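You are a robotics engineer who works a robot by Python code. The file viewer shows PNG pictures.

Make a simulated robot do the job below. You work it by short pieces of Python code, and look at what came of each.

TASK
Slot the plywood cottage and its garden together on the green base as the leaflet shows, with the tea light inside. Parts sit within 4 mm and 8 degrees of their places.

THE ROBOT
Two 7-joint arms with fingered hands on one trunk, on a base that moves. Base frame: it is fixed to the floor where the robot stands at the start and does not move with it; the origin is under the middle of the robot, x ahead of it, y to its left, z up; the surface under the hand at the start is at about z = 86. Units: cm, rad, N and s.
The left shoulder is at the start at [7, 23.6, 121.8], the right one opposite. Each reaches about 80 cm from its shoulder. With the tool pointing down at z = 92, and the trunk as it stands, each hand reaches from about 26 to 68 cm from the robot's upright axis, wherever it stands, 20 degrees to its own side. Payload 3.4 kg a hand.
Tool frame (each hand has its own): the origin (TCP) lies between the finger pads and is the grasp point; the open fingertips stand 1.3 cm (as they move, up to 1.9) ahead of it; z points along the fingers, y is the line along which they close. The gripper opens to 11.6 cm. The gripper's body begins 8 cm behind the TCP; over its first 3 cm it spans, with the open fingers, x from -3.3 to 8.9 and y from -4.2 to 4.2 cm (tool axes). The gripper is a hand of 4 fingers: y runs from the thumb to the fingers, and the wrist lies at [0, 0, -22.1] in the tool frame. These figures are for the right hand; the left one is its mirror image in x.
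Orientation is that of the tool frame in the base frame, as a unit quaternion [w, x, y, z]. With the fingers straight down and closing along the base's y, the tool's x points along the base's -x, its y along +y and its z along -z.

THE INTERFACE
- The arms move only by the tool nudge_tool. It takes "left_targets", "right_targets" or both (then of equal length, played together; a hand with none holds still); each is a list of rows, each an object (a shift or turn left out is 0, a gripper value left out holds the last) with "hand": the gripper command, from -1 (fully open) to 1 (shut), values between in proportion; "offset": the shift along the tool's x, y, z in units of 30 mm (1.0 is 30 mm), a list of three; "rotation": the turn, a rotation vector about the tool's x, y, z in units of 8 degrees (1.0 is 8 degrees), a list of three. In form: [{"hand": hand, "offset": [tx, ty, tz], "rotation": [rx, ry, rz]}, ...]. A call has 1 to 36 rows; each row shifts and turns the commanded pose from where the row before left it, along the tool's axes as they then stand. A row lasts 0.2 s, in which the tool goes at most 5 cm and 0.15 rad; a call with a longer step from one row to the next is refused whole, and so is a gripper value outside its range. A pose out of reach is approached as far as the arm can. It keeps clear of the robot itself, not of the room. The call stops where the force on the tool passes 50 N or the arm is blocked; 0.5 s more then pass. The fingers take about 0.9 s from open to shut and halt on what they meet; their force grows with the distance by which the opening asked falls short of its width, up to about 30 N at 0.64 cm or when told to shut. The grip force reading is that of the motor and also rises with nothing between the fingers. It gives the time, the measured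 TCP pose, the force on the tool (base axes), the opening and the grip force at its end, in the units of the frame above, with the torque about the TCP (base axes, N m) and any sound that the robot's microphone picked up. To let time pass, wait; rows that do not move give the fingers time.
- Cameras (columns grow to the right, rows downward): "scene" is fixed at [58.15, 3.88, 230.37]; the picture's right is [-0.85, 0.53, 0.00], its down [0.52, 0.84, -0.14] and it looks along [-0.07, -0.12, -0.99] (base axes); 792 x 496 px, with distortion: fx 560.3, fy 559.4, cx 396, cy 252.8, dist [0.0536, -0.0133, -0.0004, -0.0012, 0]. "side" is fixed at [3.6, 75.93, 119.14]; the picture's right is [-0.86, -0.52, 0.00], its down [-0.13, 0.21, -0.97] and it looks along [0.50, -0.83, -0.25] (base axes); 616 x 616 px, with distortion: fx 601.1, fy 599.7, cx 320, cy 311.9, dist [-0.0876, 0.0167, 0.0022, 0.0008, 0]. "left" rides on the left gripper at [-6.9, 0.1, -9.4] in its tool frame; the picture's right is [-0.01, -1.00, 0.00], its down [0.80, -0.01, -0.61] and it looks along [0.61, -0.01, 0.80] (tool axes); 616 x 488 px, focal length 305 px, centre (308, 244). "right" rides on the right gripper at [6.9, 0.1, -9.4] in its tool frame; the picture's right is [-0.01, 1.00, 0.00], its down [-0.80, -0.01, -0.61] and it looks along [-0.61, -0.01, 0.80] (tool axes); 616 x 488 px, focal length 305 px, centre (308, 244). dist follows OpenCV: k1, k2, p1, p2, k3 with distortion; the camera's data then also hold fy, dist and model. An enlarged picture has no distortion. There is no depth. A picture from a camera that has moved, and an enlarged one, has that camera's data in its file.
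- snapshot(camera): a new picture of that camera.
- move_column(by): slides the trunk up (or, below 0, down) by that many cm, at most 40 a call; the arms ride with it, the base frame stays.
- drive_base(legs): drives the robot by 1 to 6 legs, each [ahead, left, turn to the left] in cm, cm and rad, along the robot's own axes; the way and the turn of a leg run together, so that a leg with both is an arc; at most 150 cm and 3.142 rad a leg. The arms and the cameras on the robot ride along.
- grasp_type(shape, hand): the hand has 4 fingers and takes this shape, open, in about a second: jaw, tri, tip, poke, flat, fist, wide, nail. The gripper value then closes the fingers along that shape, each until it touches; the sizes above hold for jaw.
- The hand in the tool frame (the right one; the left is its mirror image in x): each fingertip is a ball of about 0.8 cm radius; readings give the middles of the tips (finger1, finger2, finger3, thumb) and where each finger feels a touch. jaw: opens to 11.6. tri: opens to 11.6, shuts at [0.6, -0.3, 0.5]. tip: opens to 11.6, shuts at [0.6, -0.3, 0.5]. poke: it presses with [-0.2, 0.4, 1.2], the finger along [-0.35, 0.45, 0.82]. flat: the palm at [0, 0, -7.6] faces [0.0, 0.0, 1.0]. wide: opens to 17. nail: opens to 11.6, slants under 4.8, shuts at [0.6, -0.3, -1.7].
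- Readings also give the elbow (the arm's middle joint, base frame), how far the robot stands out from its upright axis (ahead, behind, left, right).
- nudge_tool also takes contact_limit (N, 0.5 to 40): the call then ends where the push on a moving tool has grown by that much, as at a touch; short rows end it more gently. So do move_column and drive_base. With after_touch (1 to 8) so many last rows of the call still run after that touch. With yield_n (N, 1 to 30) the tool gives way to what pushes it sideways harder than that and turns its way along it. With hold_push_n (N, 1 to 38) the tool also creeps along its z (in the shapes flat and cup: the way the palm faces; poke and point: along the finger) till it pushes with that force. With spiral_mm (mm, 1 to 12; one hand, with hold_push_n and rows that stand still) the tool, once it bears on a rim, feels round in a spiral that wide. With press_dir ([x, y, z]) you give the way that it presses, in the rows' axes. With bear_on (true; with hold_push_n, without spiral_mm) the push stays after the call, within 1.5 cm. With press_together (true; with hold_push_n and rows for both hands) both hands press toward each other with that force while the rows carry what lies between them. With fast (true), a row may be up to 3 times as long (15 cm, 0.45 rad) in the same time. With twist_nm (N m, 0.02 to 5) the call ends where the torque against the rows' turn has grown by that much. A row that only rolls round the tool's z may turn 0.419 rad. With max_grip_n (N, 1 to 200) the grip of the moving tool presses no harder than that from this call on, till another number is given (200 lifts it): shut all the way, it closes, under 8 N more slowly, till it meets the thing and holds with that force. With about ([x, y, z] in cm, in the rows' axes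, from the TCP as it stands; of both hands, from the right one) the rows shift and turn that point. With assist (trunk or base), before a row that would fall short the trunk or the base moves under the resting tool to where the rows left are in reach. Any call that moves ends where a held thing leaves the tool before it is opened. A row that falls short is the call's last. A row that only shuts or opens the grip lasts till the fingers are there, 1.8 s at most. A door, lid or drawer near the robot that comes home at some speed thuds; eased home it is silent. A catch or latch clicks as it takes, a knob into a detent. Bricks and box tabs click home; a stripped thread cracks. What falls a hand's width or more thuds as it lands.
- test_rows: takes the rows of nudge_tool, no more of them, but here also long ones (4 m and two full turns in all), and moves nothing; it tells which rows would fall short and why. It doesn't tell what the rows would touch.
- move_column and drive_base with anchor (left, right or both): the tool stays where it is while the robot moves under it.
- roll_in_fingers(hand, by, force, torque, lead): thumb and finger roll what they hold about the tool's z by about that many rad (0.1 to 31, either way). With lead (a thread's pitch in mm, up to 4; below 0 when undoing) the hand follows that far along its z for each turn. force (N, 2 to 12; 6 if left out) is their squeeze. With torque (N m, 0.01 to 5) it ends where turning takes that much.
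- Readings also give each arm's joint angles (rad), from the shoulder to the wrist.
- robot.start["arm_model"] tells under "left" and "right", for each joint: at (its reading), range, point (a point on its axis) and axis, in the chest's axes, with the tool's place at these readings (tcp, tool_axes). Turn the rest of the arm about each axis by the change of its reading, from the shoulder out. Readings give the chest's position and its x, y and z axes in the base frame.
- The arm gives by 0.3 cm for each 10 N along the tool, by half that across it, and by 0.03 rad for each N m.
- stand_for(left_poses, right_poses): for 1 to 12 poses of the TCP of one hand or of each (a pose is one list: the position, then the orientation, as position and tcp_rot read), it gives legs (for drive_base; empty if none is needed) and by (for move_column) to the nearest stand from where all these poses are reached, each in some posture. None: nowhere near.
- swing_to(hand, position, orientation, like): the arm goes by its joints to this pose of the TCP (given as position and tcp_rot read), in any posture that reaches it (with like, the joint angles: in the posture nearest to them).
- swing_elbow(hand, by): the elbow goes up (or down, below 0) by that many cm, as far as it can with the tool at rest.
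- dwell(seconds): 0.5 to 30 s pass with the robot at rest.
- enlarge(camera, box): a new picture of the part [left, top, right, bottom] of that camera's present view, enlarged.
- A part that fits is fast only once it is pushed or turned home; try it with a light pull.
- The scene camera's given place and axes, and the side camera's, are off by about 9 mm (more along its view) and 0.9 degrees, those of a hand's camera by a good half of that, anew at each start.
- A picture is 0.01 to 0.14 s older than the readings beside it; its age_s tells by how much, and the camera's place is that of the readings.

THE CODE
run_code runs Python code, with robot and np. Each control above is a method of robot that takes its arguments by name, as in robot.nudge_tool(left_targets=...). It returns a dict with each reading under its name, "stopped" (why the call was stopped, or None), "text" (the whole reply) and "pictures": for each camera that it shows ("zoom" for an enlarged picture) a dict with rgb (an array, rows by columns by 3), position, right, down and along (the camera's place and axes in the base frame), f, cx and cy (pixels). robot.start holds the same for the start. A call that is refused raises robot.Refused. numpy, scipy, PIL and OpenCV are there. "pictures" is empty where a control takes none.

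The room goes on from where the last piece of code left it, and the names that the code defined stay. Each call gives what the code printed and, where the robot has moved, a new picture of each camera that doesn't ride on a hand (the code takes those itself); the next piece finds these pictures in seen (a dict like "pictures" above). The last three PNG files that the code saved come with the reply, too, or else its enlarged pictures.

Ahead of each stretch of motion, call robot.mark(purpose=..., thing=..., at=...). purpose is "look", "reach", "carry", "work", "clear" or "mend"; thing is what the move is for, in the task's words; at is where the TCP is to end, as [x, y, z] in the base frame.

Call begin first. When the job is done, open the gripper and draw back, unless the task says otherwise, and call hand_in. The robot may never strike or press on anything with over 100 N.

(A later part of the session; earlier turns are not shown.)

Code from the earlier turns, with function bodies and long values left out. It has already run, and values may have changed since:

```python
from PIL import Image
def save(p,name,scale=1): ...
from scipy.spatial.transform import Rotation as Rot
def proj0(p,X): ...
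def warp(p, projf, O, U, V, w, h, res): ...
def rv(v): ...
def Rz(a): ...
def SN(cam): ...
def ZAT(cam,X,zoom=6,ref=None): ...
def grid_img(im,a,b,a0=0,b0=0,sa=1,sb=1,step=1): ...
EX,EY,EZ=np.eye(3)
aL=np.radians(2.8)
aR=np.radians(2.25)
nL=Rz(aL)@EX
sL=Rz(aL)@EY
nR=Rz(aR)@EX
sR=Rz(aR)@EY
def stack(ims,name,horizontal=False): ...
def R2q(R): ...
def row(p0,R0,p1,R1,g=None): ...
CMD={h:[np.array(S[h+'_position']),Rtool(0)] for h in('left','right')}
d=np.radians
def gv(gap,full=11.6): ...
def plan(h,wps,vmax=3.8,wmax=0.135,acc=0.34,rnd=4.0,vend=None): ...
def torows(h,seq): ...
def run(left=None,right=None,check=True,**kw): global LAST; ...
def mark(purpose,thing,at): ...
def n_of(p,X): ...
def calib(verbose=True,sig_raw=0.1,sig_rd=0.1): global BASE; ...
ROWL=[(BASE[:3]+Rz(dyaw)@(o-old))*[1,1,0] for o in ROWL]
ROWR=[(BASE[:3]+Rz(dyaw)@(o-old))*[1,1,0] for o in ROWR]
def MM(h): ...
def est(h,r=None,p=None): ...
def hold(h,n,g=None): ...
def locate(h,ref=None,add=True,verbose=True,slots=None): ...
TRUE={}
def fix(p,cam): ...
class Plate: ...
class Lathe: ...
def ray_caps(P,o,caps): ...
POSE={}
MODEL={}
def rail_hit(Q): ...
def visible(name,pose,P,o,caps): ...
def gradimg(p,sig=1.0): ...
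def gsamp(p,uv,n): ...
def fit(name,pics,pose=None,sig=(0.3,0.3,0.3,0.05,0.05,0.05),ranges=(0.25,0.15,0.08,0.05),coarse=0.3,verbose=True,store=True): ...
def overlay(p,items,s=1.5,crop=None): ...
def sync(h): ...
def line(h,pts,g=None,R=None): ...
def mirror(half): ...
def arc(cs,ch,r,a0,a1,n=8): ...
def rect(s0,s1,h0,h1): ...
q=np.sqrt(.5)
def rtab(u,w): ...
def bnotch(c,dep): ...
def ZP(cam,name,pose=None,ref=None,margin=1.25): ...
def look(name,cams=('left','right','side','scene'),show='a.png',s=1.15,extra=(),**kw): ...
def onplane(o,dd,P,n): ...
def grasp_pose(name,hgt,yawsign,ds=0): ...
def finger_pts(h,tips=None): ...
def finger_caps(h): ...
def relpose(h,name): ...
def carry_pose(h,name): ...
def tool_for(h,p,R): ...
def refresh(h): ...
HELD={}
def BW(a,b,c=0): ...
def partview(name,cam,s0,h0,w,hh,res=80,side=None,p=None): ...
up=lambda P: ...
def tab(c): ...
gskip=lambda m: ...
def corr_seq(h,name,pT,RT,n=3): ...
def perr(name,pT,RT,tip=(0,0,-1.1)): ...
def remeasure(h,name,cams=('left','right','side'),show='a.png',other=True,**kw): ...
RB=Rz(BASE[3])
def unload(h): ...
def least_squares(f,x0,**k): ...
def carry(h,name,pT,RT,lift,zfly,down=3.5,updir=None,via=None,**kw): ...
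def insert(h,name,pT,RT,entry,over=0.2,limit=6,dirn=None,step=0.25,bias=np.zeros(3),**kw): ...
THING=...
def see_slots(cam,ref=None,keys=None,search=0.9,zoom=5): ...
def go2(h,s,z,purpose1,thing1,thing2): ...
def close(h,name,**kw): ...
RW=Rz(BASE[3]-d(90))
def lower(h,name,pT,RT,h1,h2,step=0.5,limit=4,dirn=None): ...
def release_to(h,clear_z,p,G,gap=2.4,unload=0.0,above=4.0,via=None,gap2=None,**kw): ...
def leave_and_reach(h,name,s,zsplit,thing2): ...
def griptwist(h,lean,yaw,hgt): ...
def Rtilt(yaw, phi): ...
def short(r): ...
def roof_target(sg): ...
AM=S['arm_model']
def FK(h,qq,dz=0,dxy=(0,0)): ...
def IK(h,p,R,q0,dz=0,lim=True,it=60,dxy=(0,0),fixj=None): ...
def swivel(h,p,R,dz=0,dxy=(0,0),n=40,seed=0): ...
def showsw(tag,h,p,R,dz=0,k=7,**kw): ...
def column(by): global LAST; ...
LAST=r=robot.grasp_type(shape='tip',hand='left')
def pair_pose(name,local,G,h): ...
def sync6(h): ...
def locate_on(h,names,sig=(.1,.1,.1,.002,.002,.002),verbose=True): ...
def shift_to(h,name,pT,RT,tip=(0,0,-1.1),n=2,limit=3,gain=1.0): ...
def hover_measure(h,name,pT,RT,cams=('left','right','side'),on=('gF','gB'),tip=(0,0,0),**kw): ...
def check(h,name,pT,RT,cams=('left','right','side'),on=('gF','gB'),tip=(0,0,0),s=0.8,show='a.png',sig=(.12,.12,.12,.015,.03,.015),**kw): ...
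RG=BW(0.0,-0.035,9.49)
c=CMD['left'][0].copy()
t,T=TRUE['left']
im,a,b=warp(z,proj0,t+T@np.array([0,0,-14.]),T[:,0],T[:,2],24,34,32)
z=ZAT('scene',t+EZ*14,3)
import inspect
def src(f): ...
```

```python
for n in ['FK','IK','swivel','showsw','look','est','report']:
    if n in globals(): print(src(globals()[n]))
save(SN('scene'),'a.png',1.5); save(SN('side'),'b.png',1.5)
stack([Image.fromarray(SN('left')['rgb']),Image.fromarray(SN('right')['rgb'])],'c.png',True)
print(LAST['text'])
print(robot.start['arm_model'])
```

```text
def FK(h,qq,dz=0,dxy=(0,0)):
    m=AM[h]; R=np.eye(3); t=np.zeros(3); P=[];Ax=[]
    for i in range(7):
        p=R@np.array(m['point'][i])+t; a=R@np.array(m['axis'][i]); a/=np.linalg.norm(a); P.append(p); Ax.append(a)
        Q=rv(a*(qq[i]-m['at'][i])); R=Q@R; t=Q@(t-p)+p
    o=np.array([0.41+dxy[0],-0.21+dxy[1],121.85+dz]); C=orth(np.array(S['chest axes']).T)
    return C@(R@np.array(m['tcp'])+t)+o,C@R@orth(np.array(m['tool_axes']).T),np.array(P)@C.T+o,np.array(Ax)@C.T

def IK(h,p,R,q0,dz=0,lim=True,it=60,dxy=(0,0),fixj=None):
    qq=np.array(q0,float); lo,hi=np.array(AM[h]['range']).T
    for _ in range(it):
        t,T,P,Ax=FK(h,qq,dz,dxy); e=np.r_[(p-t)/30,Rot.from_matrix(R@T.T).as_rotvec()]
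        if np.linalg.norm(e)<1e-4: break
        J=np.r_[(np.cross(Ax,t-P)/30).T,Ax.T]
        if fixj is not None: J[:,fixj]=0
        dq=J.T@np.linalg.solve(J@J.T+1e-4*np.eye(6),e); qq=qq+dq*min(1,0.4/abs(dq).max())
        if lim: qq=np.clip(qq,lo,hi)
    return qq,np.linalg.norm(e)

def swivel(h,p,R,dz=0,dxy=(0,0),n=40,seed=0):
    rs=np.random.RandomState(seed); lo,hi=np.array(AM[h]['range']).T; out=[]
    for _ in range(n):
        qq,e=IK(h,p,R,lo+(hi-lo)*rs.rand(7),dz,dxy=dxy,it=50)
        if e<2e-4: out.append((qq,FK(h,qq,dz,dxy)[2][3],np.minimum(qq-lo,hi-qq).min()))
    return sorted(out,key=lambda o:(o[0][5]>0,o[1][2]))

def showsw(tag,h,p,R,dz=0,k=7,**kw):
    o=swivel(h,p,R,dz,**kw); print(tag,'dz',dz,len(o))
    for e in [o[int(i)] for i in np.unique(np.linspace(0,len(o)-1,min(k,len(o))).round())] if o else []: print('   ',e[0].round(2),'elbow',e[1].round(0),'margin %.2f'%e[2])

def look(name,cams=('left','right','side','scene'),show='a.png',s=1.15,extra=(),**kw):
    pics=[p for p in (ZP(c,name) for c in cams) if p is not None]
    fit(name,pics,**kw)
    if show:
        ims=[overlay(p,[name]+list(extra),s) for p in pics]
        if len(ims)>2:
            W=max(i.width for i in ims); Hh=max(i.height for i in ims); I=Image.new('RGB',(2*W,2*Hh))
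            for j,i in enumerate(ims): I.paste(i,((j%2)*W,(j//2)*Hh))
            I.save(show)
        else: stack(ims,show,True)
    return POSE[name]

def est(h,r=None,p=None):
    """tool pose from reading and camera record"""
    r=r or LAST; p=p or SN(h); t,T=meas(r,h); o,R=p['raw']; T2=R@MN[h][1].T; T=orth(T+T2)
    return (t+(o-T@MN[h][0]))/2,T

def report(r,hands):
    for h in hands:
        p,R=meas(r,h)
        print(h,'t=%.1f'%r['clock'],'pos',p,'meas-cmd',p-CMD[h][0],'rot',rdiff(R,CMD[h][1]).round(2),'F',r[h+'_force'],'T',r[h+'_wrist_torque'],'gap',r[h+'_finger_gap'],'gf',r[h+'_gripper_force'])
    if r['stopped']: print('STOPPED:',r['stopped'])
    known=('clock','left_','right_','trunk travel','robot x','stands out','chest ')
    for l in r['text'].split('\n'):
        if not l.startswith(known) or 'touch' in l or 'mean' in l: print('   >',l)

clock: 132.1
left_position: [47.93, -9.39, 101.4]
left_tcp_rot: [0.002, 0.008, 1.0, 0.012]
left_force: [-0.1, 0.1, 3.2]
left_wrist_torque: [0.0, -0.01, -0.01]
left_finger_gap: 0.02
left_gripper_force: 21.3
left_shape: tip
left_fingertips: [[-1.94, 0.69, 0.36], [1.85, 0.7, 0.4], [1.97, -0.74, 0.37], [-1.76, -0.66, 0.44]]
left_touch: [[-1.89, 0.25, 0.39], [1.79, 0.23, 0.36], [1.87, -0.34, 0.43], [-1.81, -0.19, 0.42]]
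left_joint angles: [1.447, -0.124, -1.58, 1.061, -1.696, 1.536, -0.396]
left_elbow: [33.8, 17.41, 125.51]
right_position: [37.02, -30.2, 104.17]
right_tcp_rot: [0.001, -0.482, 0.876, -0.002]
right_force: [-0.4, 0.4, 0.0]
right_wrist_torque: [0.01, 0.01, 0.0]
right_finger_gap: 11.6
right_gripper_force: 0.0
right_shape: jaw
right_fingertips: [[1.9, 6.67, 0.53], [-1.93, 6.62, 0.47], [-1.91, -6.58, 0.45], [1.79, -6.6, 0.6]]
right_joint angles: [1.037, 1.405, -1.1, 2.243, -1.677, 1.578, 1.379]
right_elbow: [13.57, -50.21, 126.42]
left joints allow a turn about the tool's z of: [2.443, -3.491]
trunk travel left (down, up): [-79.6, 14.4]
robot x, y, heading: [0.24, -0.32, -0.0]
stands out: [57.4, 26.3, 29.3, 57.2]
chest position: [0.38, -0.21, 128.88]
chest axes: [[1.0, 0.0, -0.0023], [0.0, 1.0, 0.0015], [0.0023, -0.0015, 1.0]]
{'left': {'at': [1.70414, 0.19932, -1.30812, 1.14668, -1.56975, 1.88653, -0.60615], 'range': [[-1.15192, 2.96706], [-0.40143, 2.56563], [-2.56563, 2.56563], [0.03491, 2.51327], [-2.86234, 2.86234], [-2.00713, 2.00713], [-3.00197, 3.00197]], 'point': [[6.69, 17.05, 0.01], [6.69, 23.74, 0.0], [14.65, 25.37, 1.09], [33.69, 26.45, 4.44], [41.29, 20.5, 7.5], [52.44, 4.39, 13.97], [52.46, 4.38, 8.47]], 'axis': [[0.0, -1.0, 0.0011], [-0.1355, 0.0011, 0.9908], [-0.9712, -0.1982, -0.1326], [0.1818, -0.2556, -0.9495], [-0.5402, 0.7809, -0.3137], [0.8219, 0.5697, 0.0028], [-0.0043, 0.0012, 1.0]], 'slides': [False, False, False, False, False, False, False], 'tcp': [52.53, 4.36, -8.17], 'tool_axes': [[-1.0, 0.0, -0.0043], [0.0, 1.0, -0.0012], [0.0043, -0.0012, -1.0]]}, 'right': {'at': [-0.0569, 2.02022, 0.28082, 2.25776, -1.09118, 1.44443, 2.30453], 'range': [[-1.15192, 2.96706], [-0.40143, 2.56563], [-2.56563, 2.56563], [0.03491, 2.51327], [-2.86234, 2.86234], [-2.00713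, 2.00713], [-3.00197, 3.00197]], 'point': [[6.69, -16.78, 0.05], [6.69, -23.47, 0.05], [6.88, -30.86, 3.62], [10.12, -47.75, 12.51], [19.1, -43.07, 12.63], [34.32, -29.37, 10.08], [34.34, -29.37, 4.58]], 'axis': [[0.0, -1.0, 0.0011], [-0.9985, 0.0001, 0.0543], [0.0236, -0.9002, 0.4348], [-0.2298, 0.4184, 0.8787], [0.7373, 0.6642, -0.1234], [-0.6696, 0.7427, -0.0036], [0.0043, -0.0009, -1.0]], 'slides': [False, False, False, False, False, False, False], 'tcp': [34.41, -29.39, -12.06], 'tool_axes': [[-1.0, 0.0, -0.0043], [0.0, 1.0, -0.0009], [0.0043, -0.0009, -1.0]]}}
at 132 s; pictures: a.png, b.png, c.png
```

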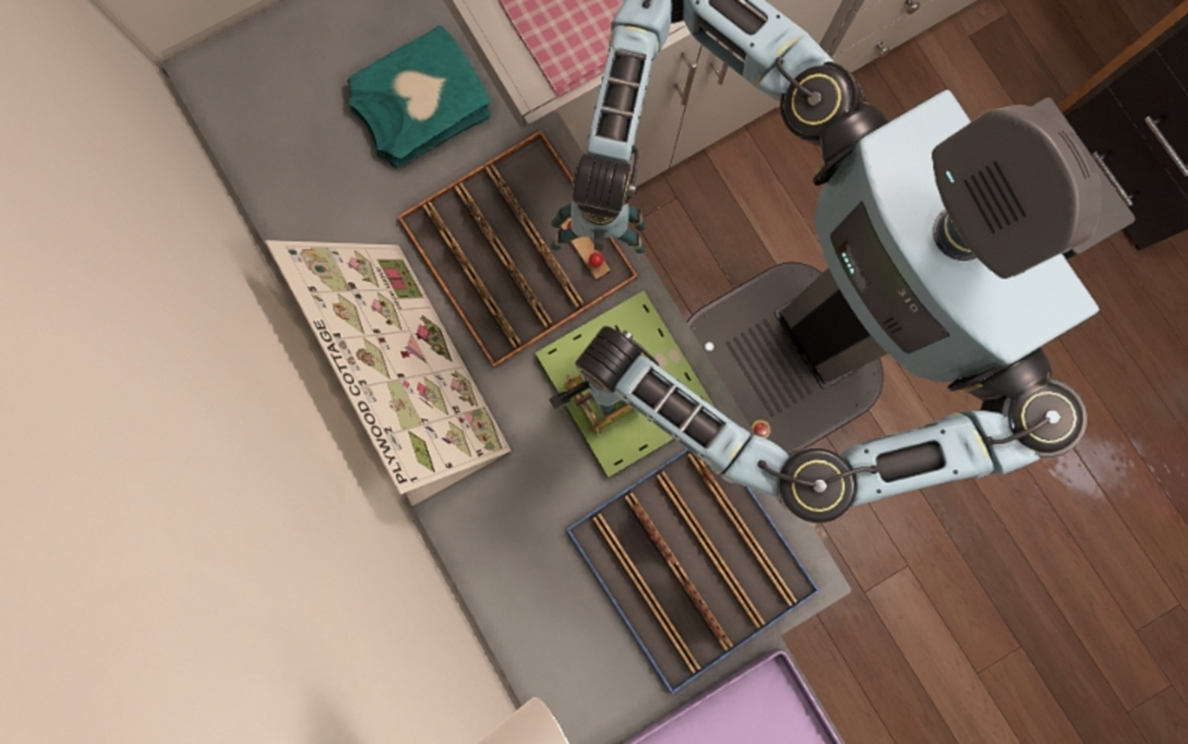

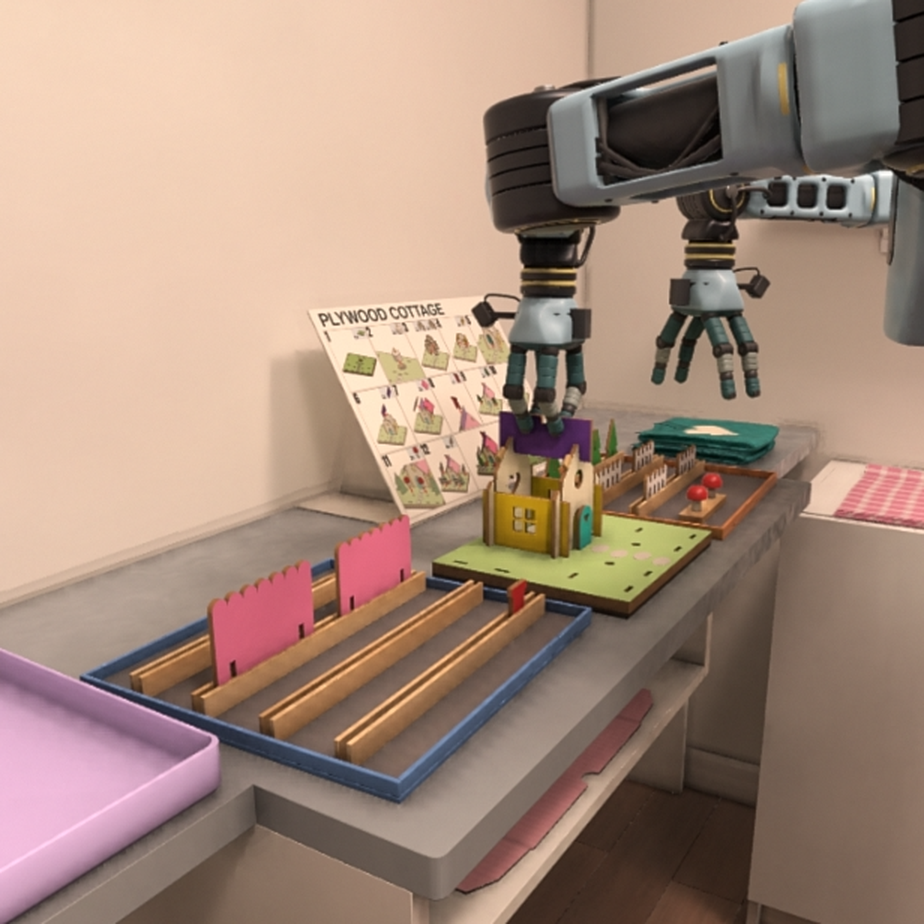

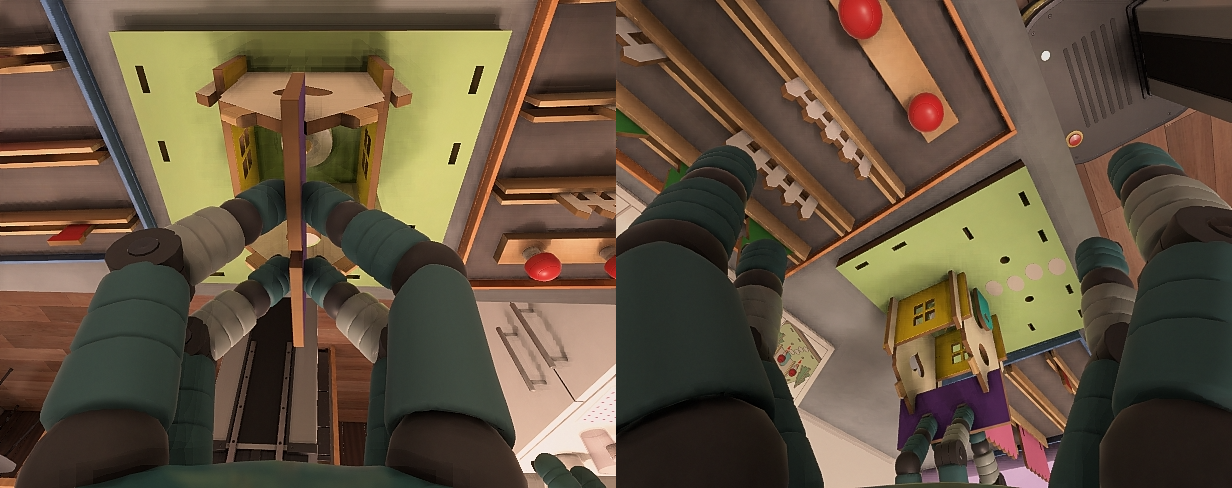

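```python
print(np.round(MODEL['rL'].polys[0],2).tolist()); print([np.round(P,2).tolist() for P in MODEL['rL'].polys[1:]])
print([np.round(P,2).tolist() for P in MODEL['gF'].polys[:1]])
print([np.round(P,2).tolist() for P in MODEL['ridge'].polys[:1]] if 'ridge' in MODEL else list(MODEL))
print({k:(v[0].round(2),np.degrees(Rot.from_matrix(v[1]).as_rotvec()).round(1)) for k,v in POSE.items()})
print(ROWL,nL,sL,ROWR,nR,sR,q,THING)
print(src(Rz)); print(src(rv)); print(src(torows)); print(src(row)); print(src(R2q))
```

```text
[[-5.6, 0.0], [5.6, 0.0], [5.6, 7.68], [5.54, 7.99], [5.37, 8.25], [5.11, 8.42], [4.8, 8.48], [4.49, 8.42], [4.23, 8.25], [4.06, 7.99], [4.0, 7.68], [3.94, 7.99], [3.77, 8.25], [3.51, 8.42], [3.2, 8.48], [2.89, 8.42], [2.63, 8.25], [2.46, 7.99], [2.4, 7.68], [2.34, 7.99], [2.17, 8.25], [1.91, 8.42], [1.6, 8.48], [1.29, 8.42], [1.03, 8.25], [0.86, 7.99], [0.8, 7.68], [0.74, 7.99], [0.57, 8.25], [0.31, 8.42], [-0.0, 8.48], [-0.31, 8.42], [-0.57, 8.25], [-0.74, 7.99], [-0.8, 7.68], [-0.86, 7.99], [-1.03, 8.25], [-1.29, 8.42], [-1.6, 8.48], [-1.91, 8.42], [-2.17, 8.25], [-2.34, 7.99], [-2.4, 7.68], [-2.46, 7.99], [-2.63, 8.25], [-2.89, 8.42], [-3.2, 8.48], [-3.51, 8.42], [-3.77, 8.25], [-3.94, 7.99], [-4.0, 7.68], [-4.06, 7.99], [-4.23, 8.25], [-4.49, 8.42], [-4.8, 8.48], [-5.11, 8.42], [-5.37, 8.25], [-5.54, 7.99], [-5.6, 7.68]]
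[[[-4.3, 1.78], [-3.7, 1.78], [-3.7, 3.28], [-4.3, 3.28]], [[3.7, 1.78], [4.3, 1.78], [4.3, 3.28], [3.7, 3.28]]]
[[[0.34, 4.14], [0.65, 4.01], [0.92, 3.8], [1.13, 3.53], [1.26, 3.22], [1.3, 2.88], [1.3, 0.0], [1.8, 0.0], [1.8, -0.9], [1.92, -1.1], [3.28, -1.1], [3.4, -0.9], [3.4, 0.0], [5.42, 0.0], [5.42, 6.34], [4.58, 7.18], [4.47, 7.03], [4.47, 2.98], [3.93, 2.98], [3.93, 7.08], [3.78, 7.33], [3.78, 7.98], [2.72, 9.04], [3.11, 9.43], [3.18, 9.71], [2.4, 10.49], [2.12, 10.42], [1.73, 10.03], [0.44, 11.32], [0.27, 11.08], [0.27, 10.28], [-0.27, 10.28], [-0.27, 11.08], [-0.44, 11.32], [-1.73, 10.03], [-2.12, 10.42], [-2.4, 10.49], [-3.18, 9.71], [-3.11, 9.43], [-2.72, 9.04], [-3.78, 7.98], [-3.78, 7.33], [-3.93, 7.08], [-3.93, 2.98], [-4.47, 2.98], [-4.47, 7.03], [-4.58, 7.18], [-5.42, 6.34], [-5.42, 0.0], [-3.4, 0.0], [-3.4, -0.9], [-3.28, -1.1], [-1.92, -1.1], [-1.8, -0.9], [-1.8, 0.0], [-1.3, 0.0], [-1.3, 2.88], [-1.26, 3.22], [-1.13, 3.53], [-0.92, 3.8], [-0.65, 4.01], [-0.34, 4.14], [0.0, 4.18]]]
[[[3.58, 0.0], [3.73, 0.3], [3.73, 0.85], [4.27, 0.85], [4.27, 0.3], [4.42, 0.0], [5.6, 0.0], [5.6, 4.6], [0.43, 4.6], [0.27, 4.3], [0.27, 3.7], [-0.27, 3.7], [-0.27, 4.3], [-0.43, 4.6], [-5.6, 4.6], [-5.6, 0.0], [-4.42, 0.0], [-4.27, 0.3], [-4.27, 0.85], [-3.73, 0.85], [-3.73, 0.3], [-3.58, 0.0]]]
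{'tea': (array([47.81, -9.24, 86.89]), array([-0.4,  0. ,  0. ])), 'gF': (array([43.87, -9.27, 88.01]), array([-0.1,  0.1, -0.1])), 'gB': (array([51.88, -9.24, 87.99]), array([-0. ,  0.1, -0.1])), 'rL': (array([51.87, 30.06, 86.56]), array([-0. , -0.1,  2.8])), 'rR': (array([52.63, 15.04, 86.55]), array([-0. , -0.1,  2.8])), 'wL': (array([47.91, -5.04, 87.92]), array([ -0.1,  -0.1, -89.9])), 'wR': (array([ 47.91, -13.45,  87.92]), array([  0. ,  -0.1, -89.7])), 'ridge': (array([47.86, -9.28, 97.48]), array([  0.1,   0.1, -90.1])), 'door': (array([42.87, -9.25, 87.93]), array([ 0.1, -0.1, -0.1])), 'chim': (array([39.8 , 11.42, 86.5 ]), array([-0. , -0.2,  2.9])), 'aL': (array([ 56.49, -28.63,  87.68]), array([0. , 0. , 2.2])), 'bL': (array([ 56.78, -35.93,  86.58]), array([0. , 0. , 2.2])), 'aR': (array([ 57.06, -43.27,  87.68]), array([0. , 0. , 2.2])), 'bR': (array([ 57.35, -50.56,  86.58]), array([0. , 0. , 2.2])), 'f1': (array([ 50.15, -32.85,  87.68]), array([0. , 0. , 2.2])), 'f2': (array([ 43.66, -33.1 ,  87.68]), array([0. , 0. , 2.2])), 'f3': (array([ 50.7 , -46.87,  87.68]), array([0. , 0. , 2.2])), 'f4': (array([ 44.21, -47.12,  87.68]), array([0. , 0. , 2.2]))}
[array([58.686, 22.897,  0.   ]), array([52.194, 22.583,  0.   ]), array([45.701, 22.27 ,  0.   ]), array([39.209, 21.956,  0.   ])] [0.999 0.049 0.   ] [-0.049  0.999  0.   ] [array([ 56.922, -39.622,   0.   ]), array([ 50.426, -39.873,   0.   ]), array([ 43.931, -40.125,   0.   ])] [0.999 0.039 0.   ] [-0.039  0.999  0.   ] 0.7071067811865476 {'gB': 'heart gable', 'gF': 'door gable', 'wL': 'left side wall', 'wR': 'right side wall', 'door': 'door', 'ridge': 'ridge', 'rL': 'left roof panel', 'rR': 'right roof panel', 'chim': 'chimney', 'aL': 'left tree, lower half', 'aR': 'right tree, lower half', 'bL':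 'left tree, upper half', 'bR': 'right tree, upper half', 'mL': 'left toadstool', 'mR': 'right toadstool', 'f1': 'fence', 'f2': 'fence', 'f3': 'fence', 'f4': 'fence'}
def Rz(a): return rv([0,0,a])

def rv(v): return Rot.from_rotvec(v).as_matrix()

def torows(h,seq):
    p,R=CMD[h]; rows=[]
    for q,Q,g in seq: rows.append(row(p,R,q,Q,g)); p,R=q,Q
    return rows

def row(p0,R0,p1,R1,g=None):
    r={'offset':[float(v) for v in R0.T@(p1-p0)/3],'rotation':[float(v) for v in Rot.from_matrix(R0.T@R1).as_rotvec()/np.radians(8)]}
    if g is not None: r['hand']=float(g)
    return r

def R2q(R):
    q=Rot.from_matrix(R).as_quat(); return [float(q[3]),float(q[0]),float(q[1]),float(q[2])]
at 132 s; pictures: none, as the robot has not moved
```

```python
def hand_sph(h,gap=11.6,tipz=0.5,gap2=None):
    """spheres (x,y,z,r,tag) in the tool frame; gap2: gap of the pair opposite the camera"""
    cs=-1 if h=='left' else 1; out=[]
    for sx in(-1,1):
        g=gap if (gap2 is None or sx==cs) else gap2
        for sy in(-1,1):
            b=np.array([sx*1.9,sy*2.9,-8.05]); tp=np.array([sx*1.9,sy*(g/2+0.8),tipz]); dd=tp-b; L=np.linalg.norm(dd); o=np.array([0,sy,0.]); o=o-dd*(o@dd)/L**2; o/=np.linalg.norm(o)
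            a=(4.5**2-25+L*L)/(2*L); k=b+dd/L*a+o*np.sqrt(max(0,4.5**2-a*a))
            for u in np.linspace(0,1,6): out.append((*(b+(k-b)*u),1.25,0))
            for u in np.linspace(0,1,9): out.append((*(k+(tp-k)*u),1.1-0.28*u,1))
    for x in np.linspace(-2.3,2.3,4):
        for y in np.linspace(-3.2,3.2,5):
            for z in(-9,-10.2,-11.3): out.append((x,y,z,1.0,2))
    for x in(3.8,4.4):
        for y in(-1.5,0,1.5):
            for z in(-9.9,-10.8,-11.7): out.append((-cs*x,y,z,0.6,3))
    for x,z,r in((7.8,-10.6,1.8),(6,-12.3,0.8),(4.5,-12.5,0.8)): 
        for y in(-.5,.5): out.append((cs*x,y,z,r,4))
    for z in(-14,-16,-18): out.append((0,0,z,3.4,5))
    out.append((0,0,-22.1,5.6,6))
    return np.array(out)
TAGS=['prox','distal','palm','box','cam','neck','wrist','fore','upper','held']
def boxd(P,c,R,hs):
    qq=abs((P-c)@R)-hs; return np.linalg.norm(np.maximum(qq,0),axis=1)+np.minimum(qq.max(1),0)
from matplotlib.path import Path as MPath
```

```text
Traceback (most recent call last):
  File "code80", line 25, in <module>
    from matplotlib.path import Path as MPath
ModuleNotFoundError: No module named 'matplotlib'
at 132 s; pictures: none, as the robot has not moved
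```

```python
def polysd(P,poly):
    A=np.array(poly); B=np.roll(A,-1,0); E=B-A; W=P[:,None]-A[None]; u=np.clip((W*E).sum(2)/np.maximum((E*E).sum(1),1e-9),0,1)
    dd=np.linalg.norm(W-u[...,None]*E,axis=2).min(1)
    c=((A[:,1]>P[:,1:2])!=(B[:,1]>P[:,1:2]))&(P[:,0:1]<E[:,0]*(P[:,1:2]-A[:,1])/np.where(abs(E[:,1])<1e-9,1e-9,E[:,1])+A[:,0])
    return np.where(c.sum(1)%2==1,-dd,dd)
def partd(P,name,pose=None):
    t,R=pose or POSE[name]; L=(P-t)@R
    if name in LATHE: a=polysd(np.c_[np.hypot(L[:,0],L[:,1]),L[:,2]],LATHE[name]); return a
    a=polysd(L[:,1:],MODEL[name].polys[0]); b=abs(L[:,0])-0.25
    return np.hypot(np.maximum(a,0),np.maximum(b,0))+np.minimum(np.maximum(a,b),0)
LATHE={}
FIXED={'table':(np.array([70,-5,84.]),np.eye(3),np.array([39.5,75,2.])),'base':(BW(-5,0,-1),RB,np.array([11.5,13.2,1.]))}
for i,c in enumerate(ROWL): FIXED['railL%d'%i]=(c+EZ*87.5,Rz(aL),np.array([0.85,15.5,1.]))
for i,c in enumerate(ROWR): FIXED['railR%d'%i]=(c+EZ*87.5,Rz(aR),np.array([0.85,15,1.]))
FIXED['trayL']=((ROWL[1]+ROWL[2])/2+EZ*86.6,Rz(aL),np.array([13.8,16.5,0.8]))
FIXED['trayR']=((ROWR[1]+ROWR[2])/2+EZ*86.6,Rz(aR),np.array([13.8,16.5,0.8]))
FIXED['purple']=(np.array([52,62,88.]),np.eye(3),np.array([16,18,3.]))
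FIXED['leaflet']=(np.array([75,-15,97.]),np.eye(3),np.array([10,25,11.]))
FIXED['mush']=(np.array([37.35,-33.6,88.7]),Rz(aR),np.array([1.4,5,2.2]))
def clear(S_,skip=(),top=4):
    P=S_[:,:3]; out=[]
    for k,b in FIXED.items():
        if k not in skip: dd=boxd(P,*b)-S_[:,3]; i=dd.argmin(); out.append((round(float(dd[i]),2),k,TAGS[int(S_[i,4])]))
    for k in POSE:
        if k in skip or k=='tea': continue
        near=np.linalg.norm(P-POSE[k][0],axis=1)<22+S_[:,3]
        if near.any(): dd=partd(P[near],k)-S_[near,3]; i=dd.argmin(); out.append((round(float(dd[i]),2),k,TAGS[int(S_[near][i,4])]))
    return sorted(out)[:top]
def body(h,p,R,gap=11.6,tipz=0.5,qq=None,dz=0,held=None,gap2=None):
    S_=hand_sph(h,gap,tipz,gap2)
    if held:
        t,T=HELD[h] if isinstance(held,str) else held[1:]; nm=held if isinstance(held,str) else held[0]
        L=t+MODEL[nm].pts[::4]@T.T; S_=np.r_[S_,np.c_[L,np.zeros(len(L)),np.full(len(L),9)]]
    S_[:,:3]=p+S_[:,:3]@R.T
    if qq is not None:
        P=FK(h,qq,dz)[2]; S_=np.r_[S_,[(*(P[5]+(P[3]-P[5])*u),5.0,7) for u in np.linspace(0,1,10)],[(*(P[3]+(P[1]-P[3])*u),5.5,8) for u in np.linspace(0,1,8)]]
    return S_
def roof_grasp(h,name,th,tipz=-1.4,deep=0.45,zlow=89.8):
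    t,R=POSE[name]; yaw=np.arctan2(R[1,0],R[0,0]); A=Rtilt(yaw,np.pi/2-th)
    if h=='right': A=A@Rz(np.pi)
    low=np.array([1.9 if h=='left' else -1.9,0,tipz]); return t+R@np.array([deep,0,zlow-t[2]])-A@low,A
def roof_seat(sg,name='rL'):
    RT=roof_target(sg); g=(POSE['gF'][0]+POSE['gB'][0])/2; hc=np.mean(np.array(MODEL[name].polys[1])[:,1])
    return g+RB@np.array([0,sg*2.225,9.535])-RT@np.array([0.25,0,hc]),RT
th=d(15)
for h,nm,sg in(('left','rL',1),('right','rR',-1)):
    p,A=roof_grasp(h,nm,th); print(h,p,clear(body(h,p,A,13,-1.4),top=7))
    rel=(A.T@(POSE[nm][0]-p),A.T@POSE[nm][1]); pT,RT=roof_seat(sg); B=RT@rel[1].T; pb=pT-B@rel[0]
    print('  house',pb,B[:,2],clear(body(h,pb,B,11.2,-1.4),skip=(nm,),top=7))
    for dz in(7,0,-8):
        showsw(h+' rack',h,p,A,dz,k=6); showsw(h+' house',h,pb,B,dz,k=5)
```

```text
left [54.152 30.17  91.274] [(0.48, 'railL1', 'distal'), (0.7, 'rL', 'distal'), (0.89, 'railL2', 'box'), (1.29, 'rR', 'distal'), (1.58, 'trayL', 'distal'), (1.96, 'railL3', 'box'), (2.98, 'table', 'distal')]
  house [47.879 -6.94  94.548] [-0.001 -0.867 -0.499] [(0.35, 'wL', 'distal'), (1.32, 'gB', 'distal'), (1.33, 'gF', 'distal'), (1.73, 'ridge', 'distal'), (2.83, 'railL2', 'cam'), (2.98, 'door', 'distal'), (3.57, 'rR', 'cam')]
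left rack dz 7 23
    [-0.26  0.1   0.1   1.76  0.26 -0.2   1.42] elbow [  3.  26. 102.] margin 0.50
    [-0.1  -0.4   0.52  1.76  0.94 -0.52  0.25] elbow [  7.  14. 103.] margin 0.00
    [-0.04  0.85 -0.62  1.76 -0.94 -0.61 -2.91] elbow [  9.  43. 109.] margin 0.09
    [-0.26  0.08  0.11  1.76 -2.84  0.2  -1.77] elbow [  3.  26. 102.] margin 0.03
    [-0.1   0.78 -0.52  1.76  2.2   0.55  0.16] elbow [  7.  42. 108.] margin 0.66
    [ 1.3   0.92 -2.37  1.76  2.49  1.16  0.9 ] elbow [ 24.  44. 122.] margin 0.19
left house dz 7 12
    [ 0.31 -0.23 -0.1   1.37  0.85 -1.51 -2.96] elbow [ 18.  17. 104.] margin 0.05
    [ 1.32  0.44 -1.96  1.37  2.86 -0.48  2.98] elbow [ 32.  33. 121.] margin 0.00
    [ 0.82  0.45 -1.22  1.37 -1.25  0.77  0.35] elbow [ 27.  33. 112.] margin 0.85
    [ 1.14  0.48 -1.7   1.37 -0.71  0.55  0.11] elbow [ 30.  34. 118.] margin 0.87
    [ 1.66  0.16 -2.57  1.37  0.89  0.6  -0.89] elbow [ 34.  26. 129.] margin 0.00
left rack dz 0 24
    [-0.25 -0.04  0.2   2.    0.35 -0.46  1.23] elbow [ 3. 23. 95.] margin 0.37
    [-0.13 -0.4   0.44  2.    0.61 -0.63  0.62] elbow [ 6. 14. 96.] margin 0.00
    [ 0.06  1.07 -0.7   2.   -0.66 -0.75 -3.  ] elbow [ 10.  47. 107.] margin 0.00
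    [-0.25 -0.02  0.19  2.   -2.81  0.45 -1.89] elbow [ 3. 23. 95.] margin 0.05
    [-0.28  0.44 -0.07  2.    2.86  0.44 -0.86] elbow [ 3. 35. 97.] margin 0.00
    [ 1.43  1.13 -2.29  2.    2.55  1.07  0.68] elbow [ 20.  47. 118.] margin 0.27
left house dz 0 13
    [ 0.35 -0.21 -0.15  1.55  0.87 -1.62 -2.76] elbow [19. 17. 98.] margin 0.19
    [ 0.48  0.17 -0.53  1.55  1.27 -1.29 -2.58] elbow [22. 27. 99.] margin 0.42
    [ 0.34 -0.4   0.03  1.55 -2.48  1.74  0.26] elbow [18. 13. 99.] margin 0.00
    [ 1.27  0.56 -1.68  1.55 -0.82  0.56  0.35] elbow [ 31.  36. 114.] margin 0.89
    [ 1.84  0.25 -2.5   1.55  0.77  0.54 -0.73] elbow [ 34.  29. 127.] margin 0.06
left rack dz -8 21
    [-0.13 -0.23  0.3   2.21  0.32 -0.78  1.09] elbow [ 6. 18. 87.] margin 0.17
    [-0.07 -0.4   0.39  2.21  0.36 -0.83  0.87] elbow [ 8. 14. 88.] margin 0.00
    [-0.24  0.59 -0.04  2.21 -0.1  -0.68  2.25] elbow [ 4. 39. 91.] margin 0.31
    [-0.12 -0.26  0.31  2.21 -2.81  0.79 -2.09] elbow [ 7. 17. 87.] margin 0.05
    [ 0.48  1.34 -1.02  2.21  2.75  0.89  0.16] elbow [ 12.  50. 107.] margin 0.11
    [-1.15  1.97  0.47  2.21  2.74  1.05  0.62] elbow [ 19.  48. 116.] margin 0.00
left house dz -8 14
    [ 0.46 -0.19 -0.19  1.66  0.93 -1.71 -2.54] elbow [22. 18. 91.] margin 0.21
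    [ 0.62  0.21 -0.54  1.66  1.32 -1.36 -2.38] elbow [25. 28. 93.] margin 0.61
    [ 0.44 -0.36 -0.06  1.66 -2.38  1.82  0.5 ] elbow [21. 14. 92.] margin 0.04
    [ 1.46  0.61 -1.69  1.66 -0.82  0.59  0.53] elbow [ 31.  37. 111.] margin 0.85
    [ 2.    0.37 -2.4   1.66  0.5   0.51 -0.4 ] elbow [ 32.  32. 123.] margin 0.17
right [54.912 15.152 91.274] [(0.48, 'railL1', 'distal'), (0.7, 'rR', 'distal'), (0.87, 'railL2', 'box'), (1.15, 'chim', 'neck'), (1.29, 'rL', 'distal'), (1.58, 'trayL', 'distal'), (1.98, 'railL3', 'box')]
  house [ 47.871 -11.586  94.535] [ 0.001  0.867 -0.499] [(0.35, 'wR', 'distal'), (1.31, 'gB', 'distal'), (1.33, 'gF', 'distal'), (1.7, 'ridge', 'distal'), (2.81, 'railR1', 'cam'), (2.97, 'door', 'distal'), (3.05, 'f1', 'cam')]
right rack dz 7 6
    [ 0.63 -0.37 -1.44  0.72 -0.83 -1.09 -2.89] elbow [ 22. -11. 109.] margin 0.03
    [ 0.69 -0.36 -1.57  0.72 -0.69 -1.13 -2.85] elbow [ 23. -11. 110.] margin 0.04
    [ 0.85 -0.39 -1.89  0.72 -0.36 -1.2  -2.72] elbow [ 25. -11. 112.] margin 0.01
    [ 0.6  -0.37 -1.38  0.72  2.25  1.07  0.23] elbow [ 21. -11. 109.] margin 0.03
    [ 0.66 -0.36 -1.5   0.72  2.38  1.11  0.27] elbow [ 22. -11. 110.] margin 0.04
    [ 0.83 -0.38 -1.85  0.72  2.74  1.19  0.4 ] elbow [ 25. -11. 112.] margin 0.02
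right house dz 7 11
    [ 1.32  0.87 -1.96  1.43  2.86 -0.8   2.79] elbow [ 26. -43. 123.] margin 0.00
    [ 0.36 -0.15  0.39  1.43 -2.35  1.95 -0.06] elbow [ 19. -21. 104.] margin 0.06
    [ 0.57  0.78 -0.84  1.43 -1.13  1.1   0.08] elbow [ 20. -41. 112.] margin 0.90
    [ 1.17  0.9  -1.74  1.43 -0.47  0.83 -0.24] elbow [ 25. -43. 121.] margin 0.83
    [ 1.67  0.66 -2.57  1.43  0.39  0.82 -0.77] elbow [ 30. -39. 129.] margin 0.00
right rack dz 0 8
    [ 0.34 -0.39 -0.94  1.08 -1.18 -0.97  2.94] elbow [ 17. -11.  99.] margin 0.01
    [ 0.88 -0.24 -1.65  1.08 -0.43 -1.33 -2.98] elbow [ 27. -15. 105.] margin 0.02
    [ 1.19 -0.32 -2.05  1.08  0.02 -1.38 -2.7 ] elbow [ 30. -13. 111.] margin 0.08
    [ 0.33 -0.39 -0.93  1.08  1.95  0.97 -0.21] elbow [ 17. -11.  99.] margin 0.01
    [ 0.73 -0.24 -1.46  1.08  2.51  1.26  0.04] elbow [ 25. -14. 103.] margin 0.16
    [ 0.9  -0.24 -1.68  1.08  2.75  1.34  0.18] elbow [ 27. -14. 106.] margin 0.11
right house dz 0 14
    [ 0.34  0.06  0.16  1.6   1.13 -1.89 -2.88] elbow [ 19. -26.  97.] margin 0.12
    [ 0.48  0.74 -0.54  1.6   1.83 -1.27 -2.83] elbow [ 19. -41. 104.] margin 0.17
    [ 0.38 -0.08  0.29  1.6  -2.18  2.01  0.18] elbow [ 20. -22.  97.] margin 0.00
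    [ 1.32  1.   -1.75  1.6  -0.53  0.84 -0.06] elbow [ 24. -45. 117.] margin 0.82
    [ 1.88  0.76 -2.57  1.6   0.26  0.79 -0.58] elbow [ 28. -41. 126.] margin 0.00
right rack dz -8 12
    [ 0.36 -0.39 -0.94  1.32 -1.03 -1.09  2.67] elbow [ 17. -11.  92.] margin 0.01
    [ 0.83 -0.2  -1.39  1.32 -0.51 -1.39  3.  ] elbow [ 27. -16.  96.] margin 0.00
    [ 1.15 -0.19 -1.72  1.32 -0.13 -1.49 -3.  ] elbow [ 31. -16. 103.] margin 0.00
    [ 0.38 -0.38 -0.95  1.32  2.14  1.11 -0.46] elbow [ 18. -11.  92.] margin 0.02
    [ 0.82 -0.2  -1.39  1.32  2.62  1.39 -0.15] elbow [ 27. -16.  96.] margin 0.20
    [ 1.52 -0.31 -2.08  1.32 -2.82  1.46  0.48] elbow [ 32. -13. 111.] margin 0.04
right house dz -8 15
    [ 0.46  0.06  0.17  1.71  1.18 -2.01 -2.67] elbow [ 22. -26.  91.] margin 0.00
    [ 0.46  0.05  0.17  1.71 -1.96  2.01  0.47] elbow [ 22. -26.  91.] margin 0.00
    [ 1.51  1.07 -1.74  1.71 -0.56  0.9   0.14] elbow [ 23. -46. 112.] margin 0.80
    [ 2.11  0.84 -2.57  1.71  0.13  0.82 -0.35] elbow [ 25. -43. 122.] margin 0.00
    [-0.88  2.57  0.25  1.71  0.59  0.91 -0.67] elbow [ 27. -38. 127.] margin 0.00
at 132 s; pictures: none, as the robot has not moved
```

```python
def pickq(h,p,R,dz,elbz,sign,dxy=(0,0),out=True):
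    o=[e for e in swivel(h,p,R,dz,n=70,dxy=dxy)]; c=[]
    lo,hi=np.array(AM[h]['range']).T
    for qq,el,m in o:
        if np.sign(qq[5])!=sign:
            qq=qq.copy(); qq[4]+=np.pi*(1 if qq[4]<0 else -1); qq[6]+=np.pi*(1 if qq[6]<0 else -1); qq[5]*=-1
        if (qq>=lo).all() and (qq<=hi).all() and qq[2]<0: c.append((abs(el[2]-elbz),qq,el))
    c.sort(key=lambda e:e[0]); return c[0][1],c[0][2]
def simswing(h,q0,q1,dz,gap,tipz,held=None,skip=(),n=12,dxy=(0,0)):
    for u in np.linspace(0,1,n):
        qq=q0+(q1-q0)*u; p,R,P,_=FK(h,qq,dz,dxy); print('%.2f'%u,p.round(1),R[:,2].round(2),clear(body(h,p,R,gap,tipz,qq,dz,held),skip=skip,top=2))
th=d(13); h='left'
p,A=roof_grasp(h,'rL',th,deep=0.4); print(p,clear(body(h,p,A,13,-1.4),top=5))
pre=p-A[:,2]*5.0+EZ*5.5; print('pre',pre,clear(body(h,pre,A,17.4,-1.4),top=3))
q0=np.array(LAST['left_joint angles']); q0,_=IK(h,CMD[h][0]+EZ*5,CMD[h][1],q0,7); q1,el=pickq(h,pre,A,7,120,-1); print(q0,q1,el)
simswing(h,q0,q1,7,2.2,0.5)
rel=(A.T@(POSE['rL'][0]-p),A.T@POSE['rL'][1]); pT,RT=roof_seat(1); B=RT@rel[1].T; pb=pT-B@rel[0]
up=p+EZ*10; q2,_=IK(h,up,A,q1,7); hov=pb-RT[:,0]*5; q3,el=pickq(h,hov,B,7,120,1); print(q2,q3,el,hov)
simswing(h,q2,q3,7,11.2,-1.4,held=('rL',)+rel,skip=('rL',))
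p2,A2=roof_grasp('right','rR',th,deep=0.4)
PS=[list(map(float,v))+R2q(A2) for v in(p2,p2-A2[:,2]*5+EZ*5.5,p2+EZ*10)]
print(robot.stand_for(right_poses=PS)['text'])
```

```text
[54.05  30.165 91.337] [(0.48, 'railL1', 'distal'), (0.72, 'rL', 'distal'), (0.72, 'railL2', 'box'), (1.28, 'trayL', 'box'), (1.3, 'rR', 'distal')]
pre [49.184 29.927 97.962] [(3.69, 'rR', 'distal'), (5.26, 'rL', 'distal'), (6.34, 'purple', 'distal')]
[ 1.525 -0.134 -1.522  1.048 -1.646  1.62  -0.408] [ 0.409  1.284 -1.286  2.112 -0.82  -0.999 -2.67 ] [ 11.964  48.978 119.655]
0.00 [ 48.   -9.4 106.2] [-0.    0.02 -1.  ] [(3.16, 'ridge', 'distal'), (5.97, 'gF', 'distal')]
0.09 [ 47.8 -11.3 103.3] [-0.07 -0.24 -0.97] [(-0.55, 'ridge', 'distal'), (2.57, 'gB', 'distal')]
0.18 [ 47.9 -12.5 101.6] [-0.09 -0.48 -0.87] [(-1.04, 'ridge', 'distal'), (1.43, 'gB', 'distal')]
0.27 [ 48.4 -12.8 101.1] [-0.05 -0.68 -0.73] [(-1.07, 'ridge', 'distal'), (0.36, 'gB', 'distal')]
0.36 [ 49.6 -11.8 101. ] [ 0.05 -0.82 -0.57] [(-0.96, 'ridge', 'distal'), (0.0, 'gB', 'distal')]
0.45 [ 51.2  -9.2 101.2] [ 0.2  -0.88 -0.42] [(-0.5, 'ridge', 'distal'), (0.13, 'gB', 'distal')]
0.55 [ 52.9  -5.1 101.1] [ 0.39 -0.87 -0.3 ] [(0.59, 'gB', 'distal'), (1.52, 'ridge', 'distal')]
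0.64 [ 54.3   0.4 100.6] [ 0.58 -0.78 -0.22] [(3.43, 'rR', 'prox'), (4.47, 'gB', 'distal')]
0.73 [54.9  7.1 99.9] [ 0.75 -0.63 -0.18] [(0.25, 'rR', 'prox'), (6.78, 'railL1', 'prox')]
0.82 [54.3 14.5 98.9] [ 0.88 -0.43 -0.18] [(-0.06, 'rR', 'prox'), (4.17, 'rL', 'prox')]
0.91 [52.4 22.3 98.2] [ 0.96 -0.2  -0.2 ] [(0.14, 'rL', 'distal'), (0.89, 'rR', 'distal')]
1.00 [49.2 29.9 98. ] [ 0.97  0.05 -0.22] [(1.75, 'rL', 'distal'), (6.8, 'railL3', 'box')]
[ 0.524  1.257 -1.217  2.072 -0.634 -0.902 -2.799] [ 1.239  0.624 -1.714  1.523 -0.766  0.585  0.227] [ 29.508  37.222 120.71 ] [47.884 -3.288 98.111]
0.00 [ 54.   30.2 101.3] [ 0.97  0.05 -0.22] [(4.39, 'rR', 'held'), (8.06, 'railL1', 'held')]
0.09 [ 55.3  26.2 100.6] [ 0.97 -0.09 -0.24] [(2.47, 'rR', 'held'), (6.06, 'railL1', 'held')]
0.18 [ 56.1  22.1 100.1] [ 0.94 -0.23 -0.26] [(1.08, 'rR', 'held'), (4.88, 'railL1', 'held')]
0.27 [56.6 18.  99.7] [ 0.89 -0.36 -0.27] [(0.37, 'rR', 'held'), (4.42, 'railL1', 'held')]
0.36 [56.5 14.  99.5] [ 0.83 -0.49 -0.28] [(-1.15, 'rR', 'distal'), (4.2, 'railL1', 'distal')]
0.45 [56.1 10.2 99.3] [ 0.74 -0.61 -0.29] [(-1.12, 'rR', 'distal'), (4.13, 'railL1', 'distal')]
0.55 [55.2  6.7 99.2] [ 0.64 -0.71 -0.31] [(-0.94, 'rR', 'distal'), (3.99, 'railL1', 'distal')]
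0.64 [54.1  3.6 99. ] [ 0.52 -0.78 -0.34] [(1.66, 'rR', 'held'), (4.21, 'railL1', 'distal')]
0.73 [52.6  1.  98.9] [ 0.39 -0.84 -0.37] [(0.92, 'rR', 'cam'), (4.78, 'gF', 'distal')]
0.82 [51.1 -1.  98.6] [ 0.26 -0.87 -0.42] [(0.5, 'rR', 'cam'), (3.52, 'gF', 'distal')]
0.91 [49.5 -2.5 98.4] [ 0.13 -0.87 -0.47] [(1.18, 'rR', 'cam'), (2.95, 'gF', 'distal')]
1.00 [47.9 -3.3 98.1] [-0.   -0.85 -0.53] [(2.89, 'rR', 'cam'), (3.7, 'gB', 'distal')]
legs: [[15.0, 7.5, 0.0]]
by: 0.0
at 132 s; pictures: scene, side
```

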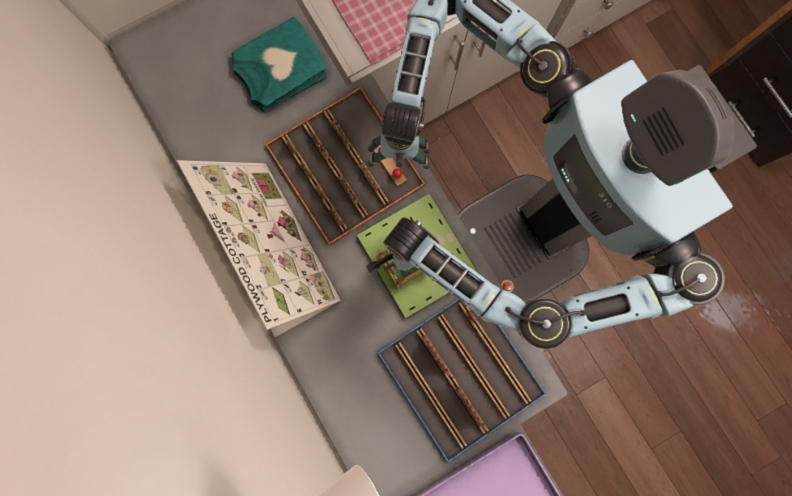

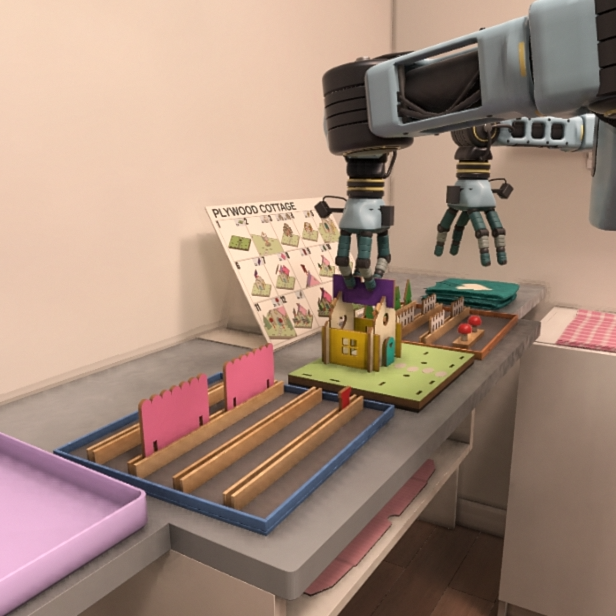

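```python
def trytest(h,s):
    t=robot.test_rows(**{h+'_targets':torows(h,s[:36])}); return t['text']
h='left'; c,C=CMD[h]
pre=p-A[:,2]*4.0+EZ*4.0; print(pre,clear(body(h,pre,A,17.4,-1.4),top=3))
g0=gv(2.2); res_=[]
for elbz in(114,120,126):
    q1,el=pickq(h,pre,A,7,elbz,-1)
    qa,_=IK(h,c+EZ*6,C,np.array(LAST['left_joint angles']),7)
    w=[(c+EZ*4.5,C,g0)]
    for u,pp in((0.15,(47.5,-5,109.5)),(0.35,(47,3,109)),(0.5,(47,10,107)),(0.62,(47,16,105)),(0.75,(47.5,22,102.5)),(0.88,(48.3,27,99.5))):
        qq=qa+(q1-qa)*u; R=FK(h,qq,7)[1]; w.append((np.array(pp,float),R,None))
    w.append((pre,A,g0)); s=plan(h,w,rnd=3); print(elbz,q1.round(2),el.round(0),len(s),trytest(h,s)[:600])
```

```text
[50.157 29.975 96.237] [(2.45, 'rR', 'distal'), (4.27, 'rL', 'distal'), (5.08, 'railL3', 'box')]
114 [-0.15  1.06 -0.62  2.03 -0.9  -0.78 -2.87] [  7.  47. 114.] 29 every row is in reach
left fingertips at the last pose, as now bent (base frame): [[50.9, 30.8, 97.9], [50.0, 30.7, 94.2], [50.1, 29.3, 94.2], [50.9, 29.4, 97.8]]
120 [ 0.78  1.24 -1.71  2.03 -0.81 -1.06 -2.56] [ 15.  48. 120.] 26 every row is in reach
left fingertips at the last pose, as now bent (base frame): [[50.9, 30.7, 98.0], [50.1, 30.7, 94.2], [50.1, 29.3, 94.2], [51.0, 29.3, 97.9]]
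126 [ 1.51  1.03 -2.57  2.03 -0.67 -1.28 -2.3 ] [ 22.  46. 126.] 24 every row is in reach
left fingertips at the last pose, as now bent (base frame): [[50.9, 30.8, 98.0], [50.1, 30.7, 94.2], [50.1, 29.3, 94.2], [51.0, 29.4, 97.9]]
at 132 s; pictures: scene, side
```

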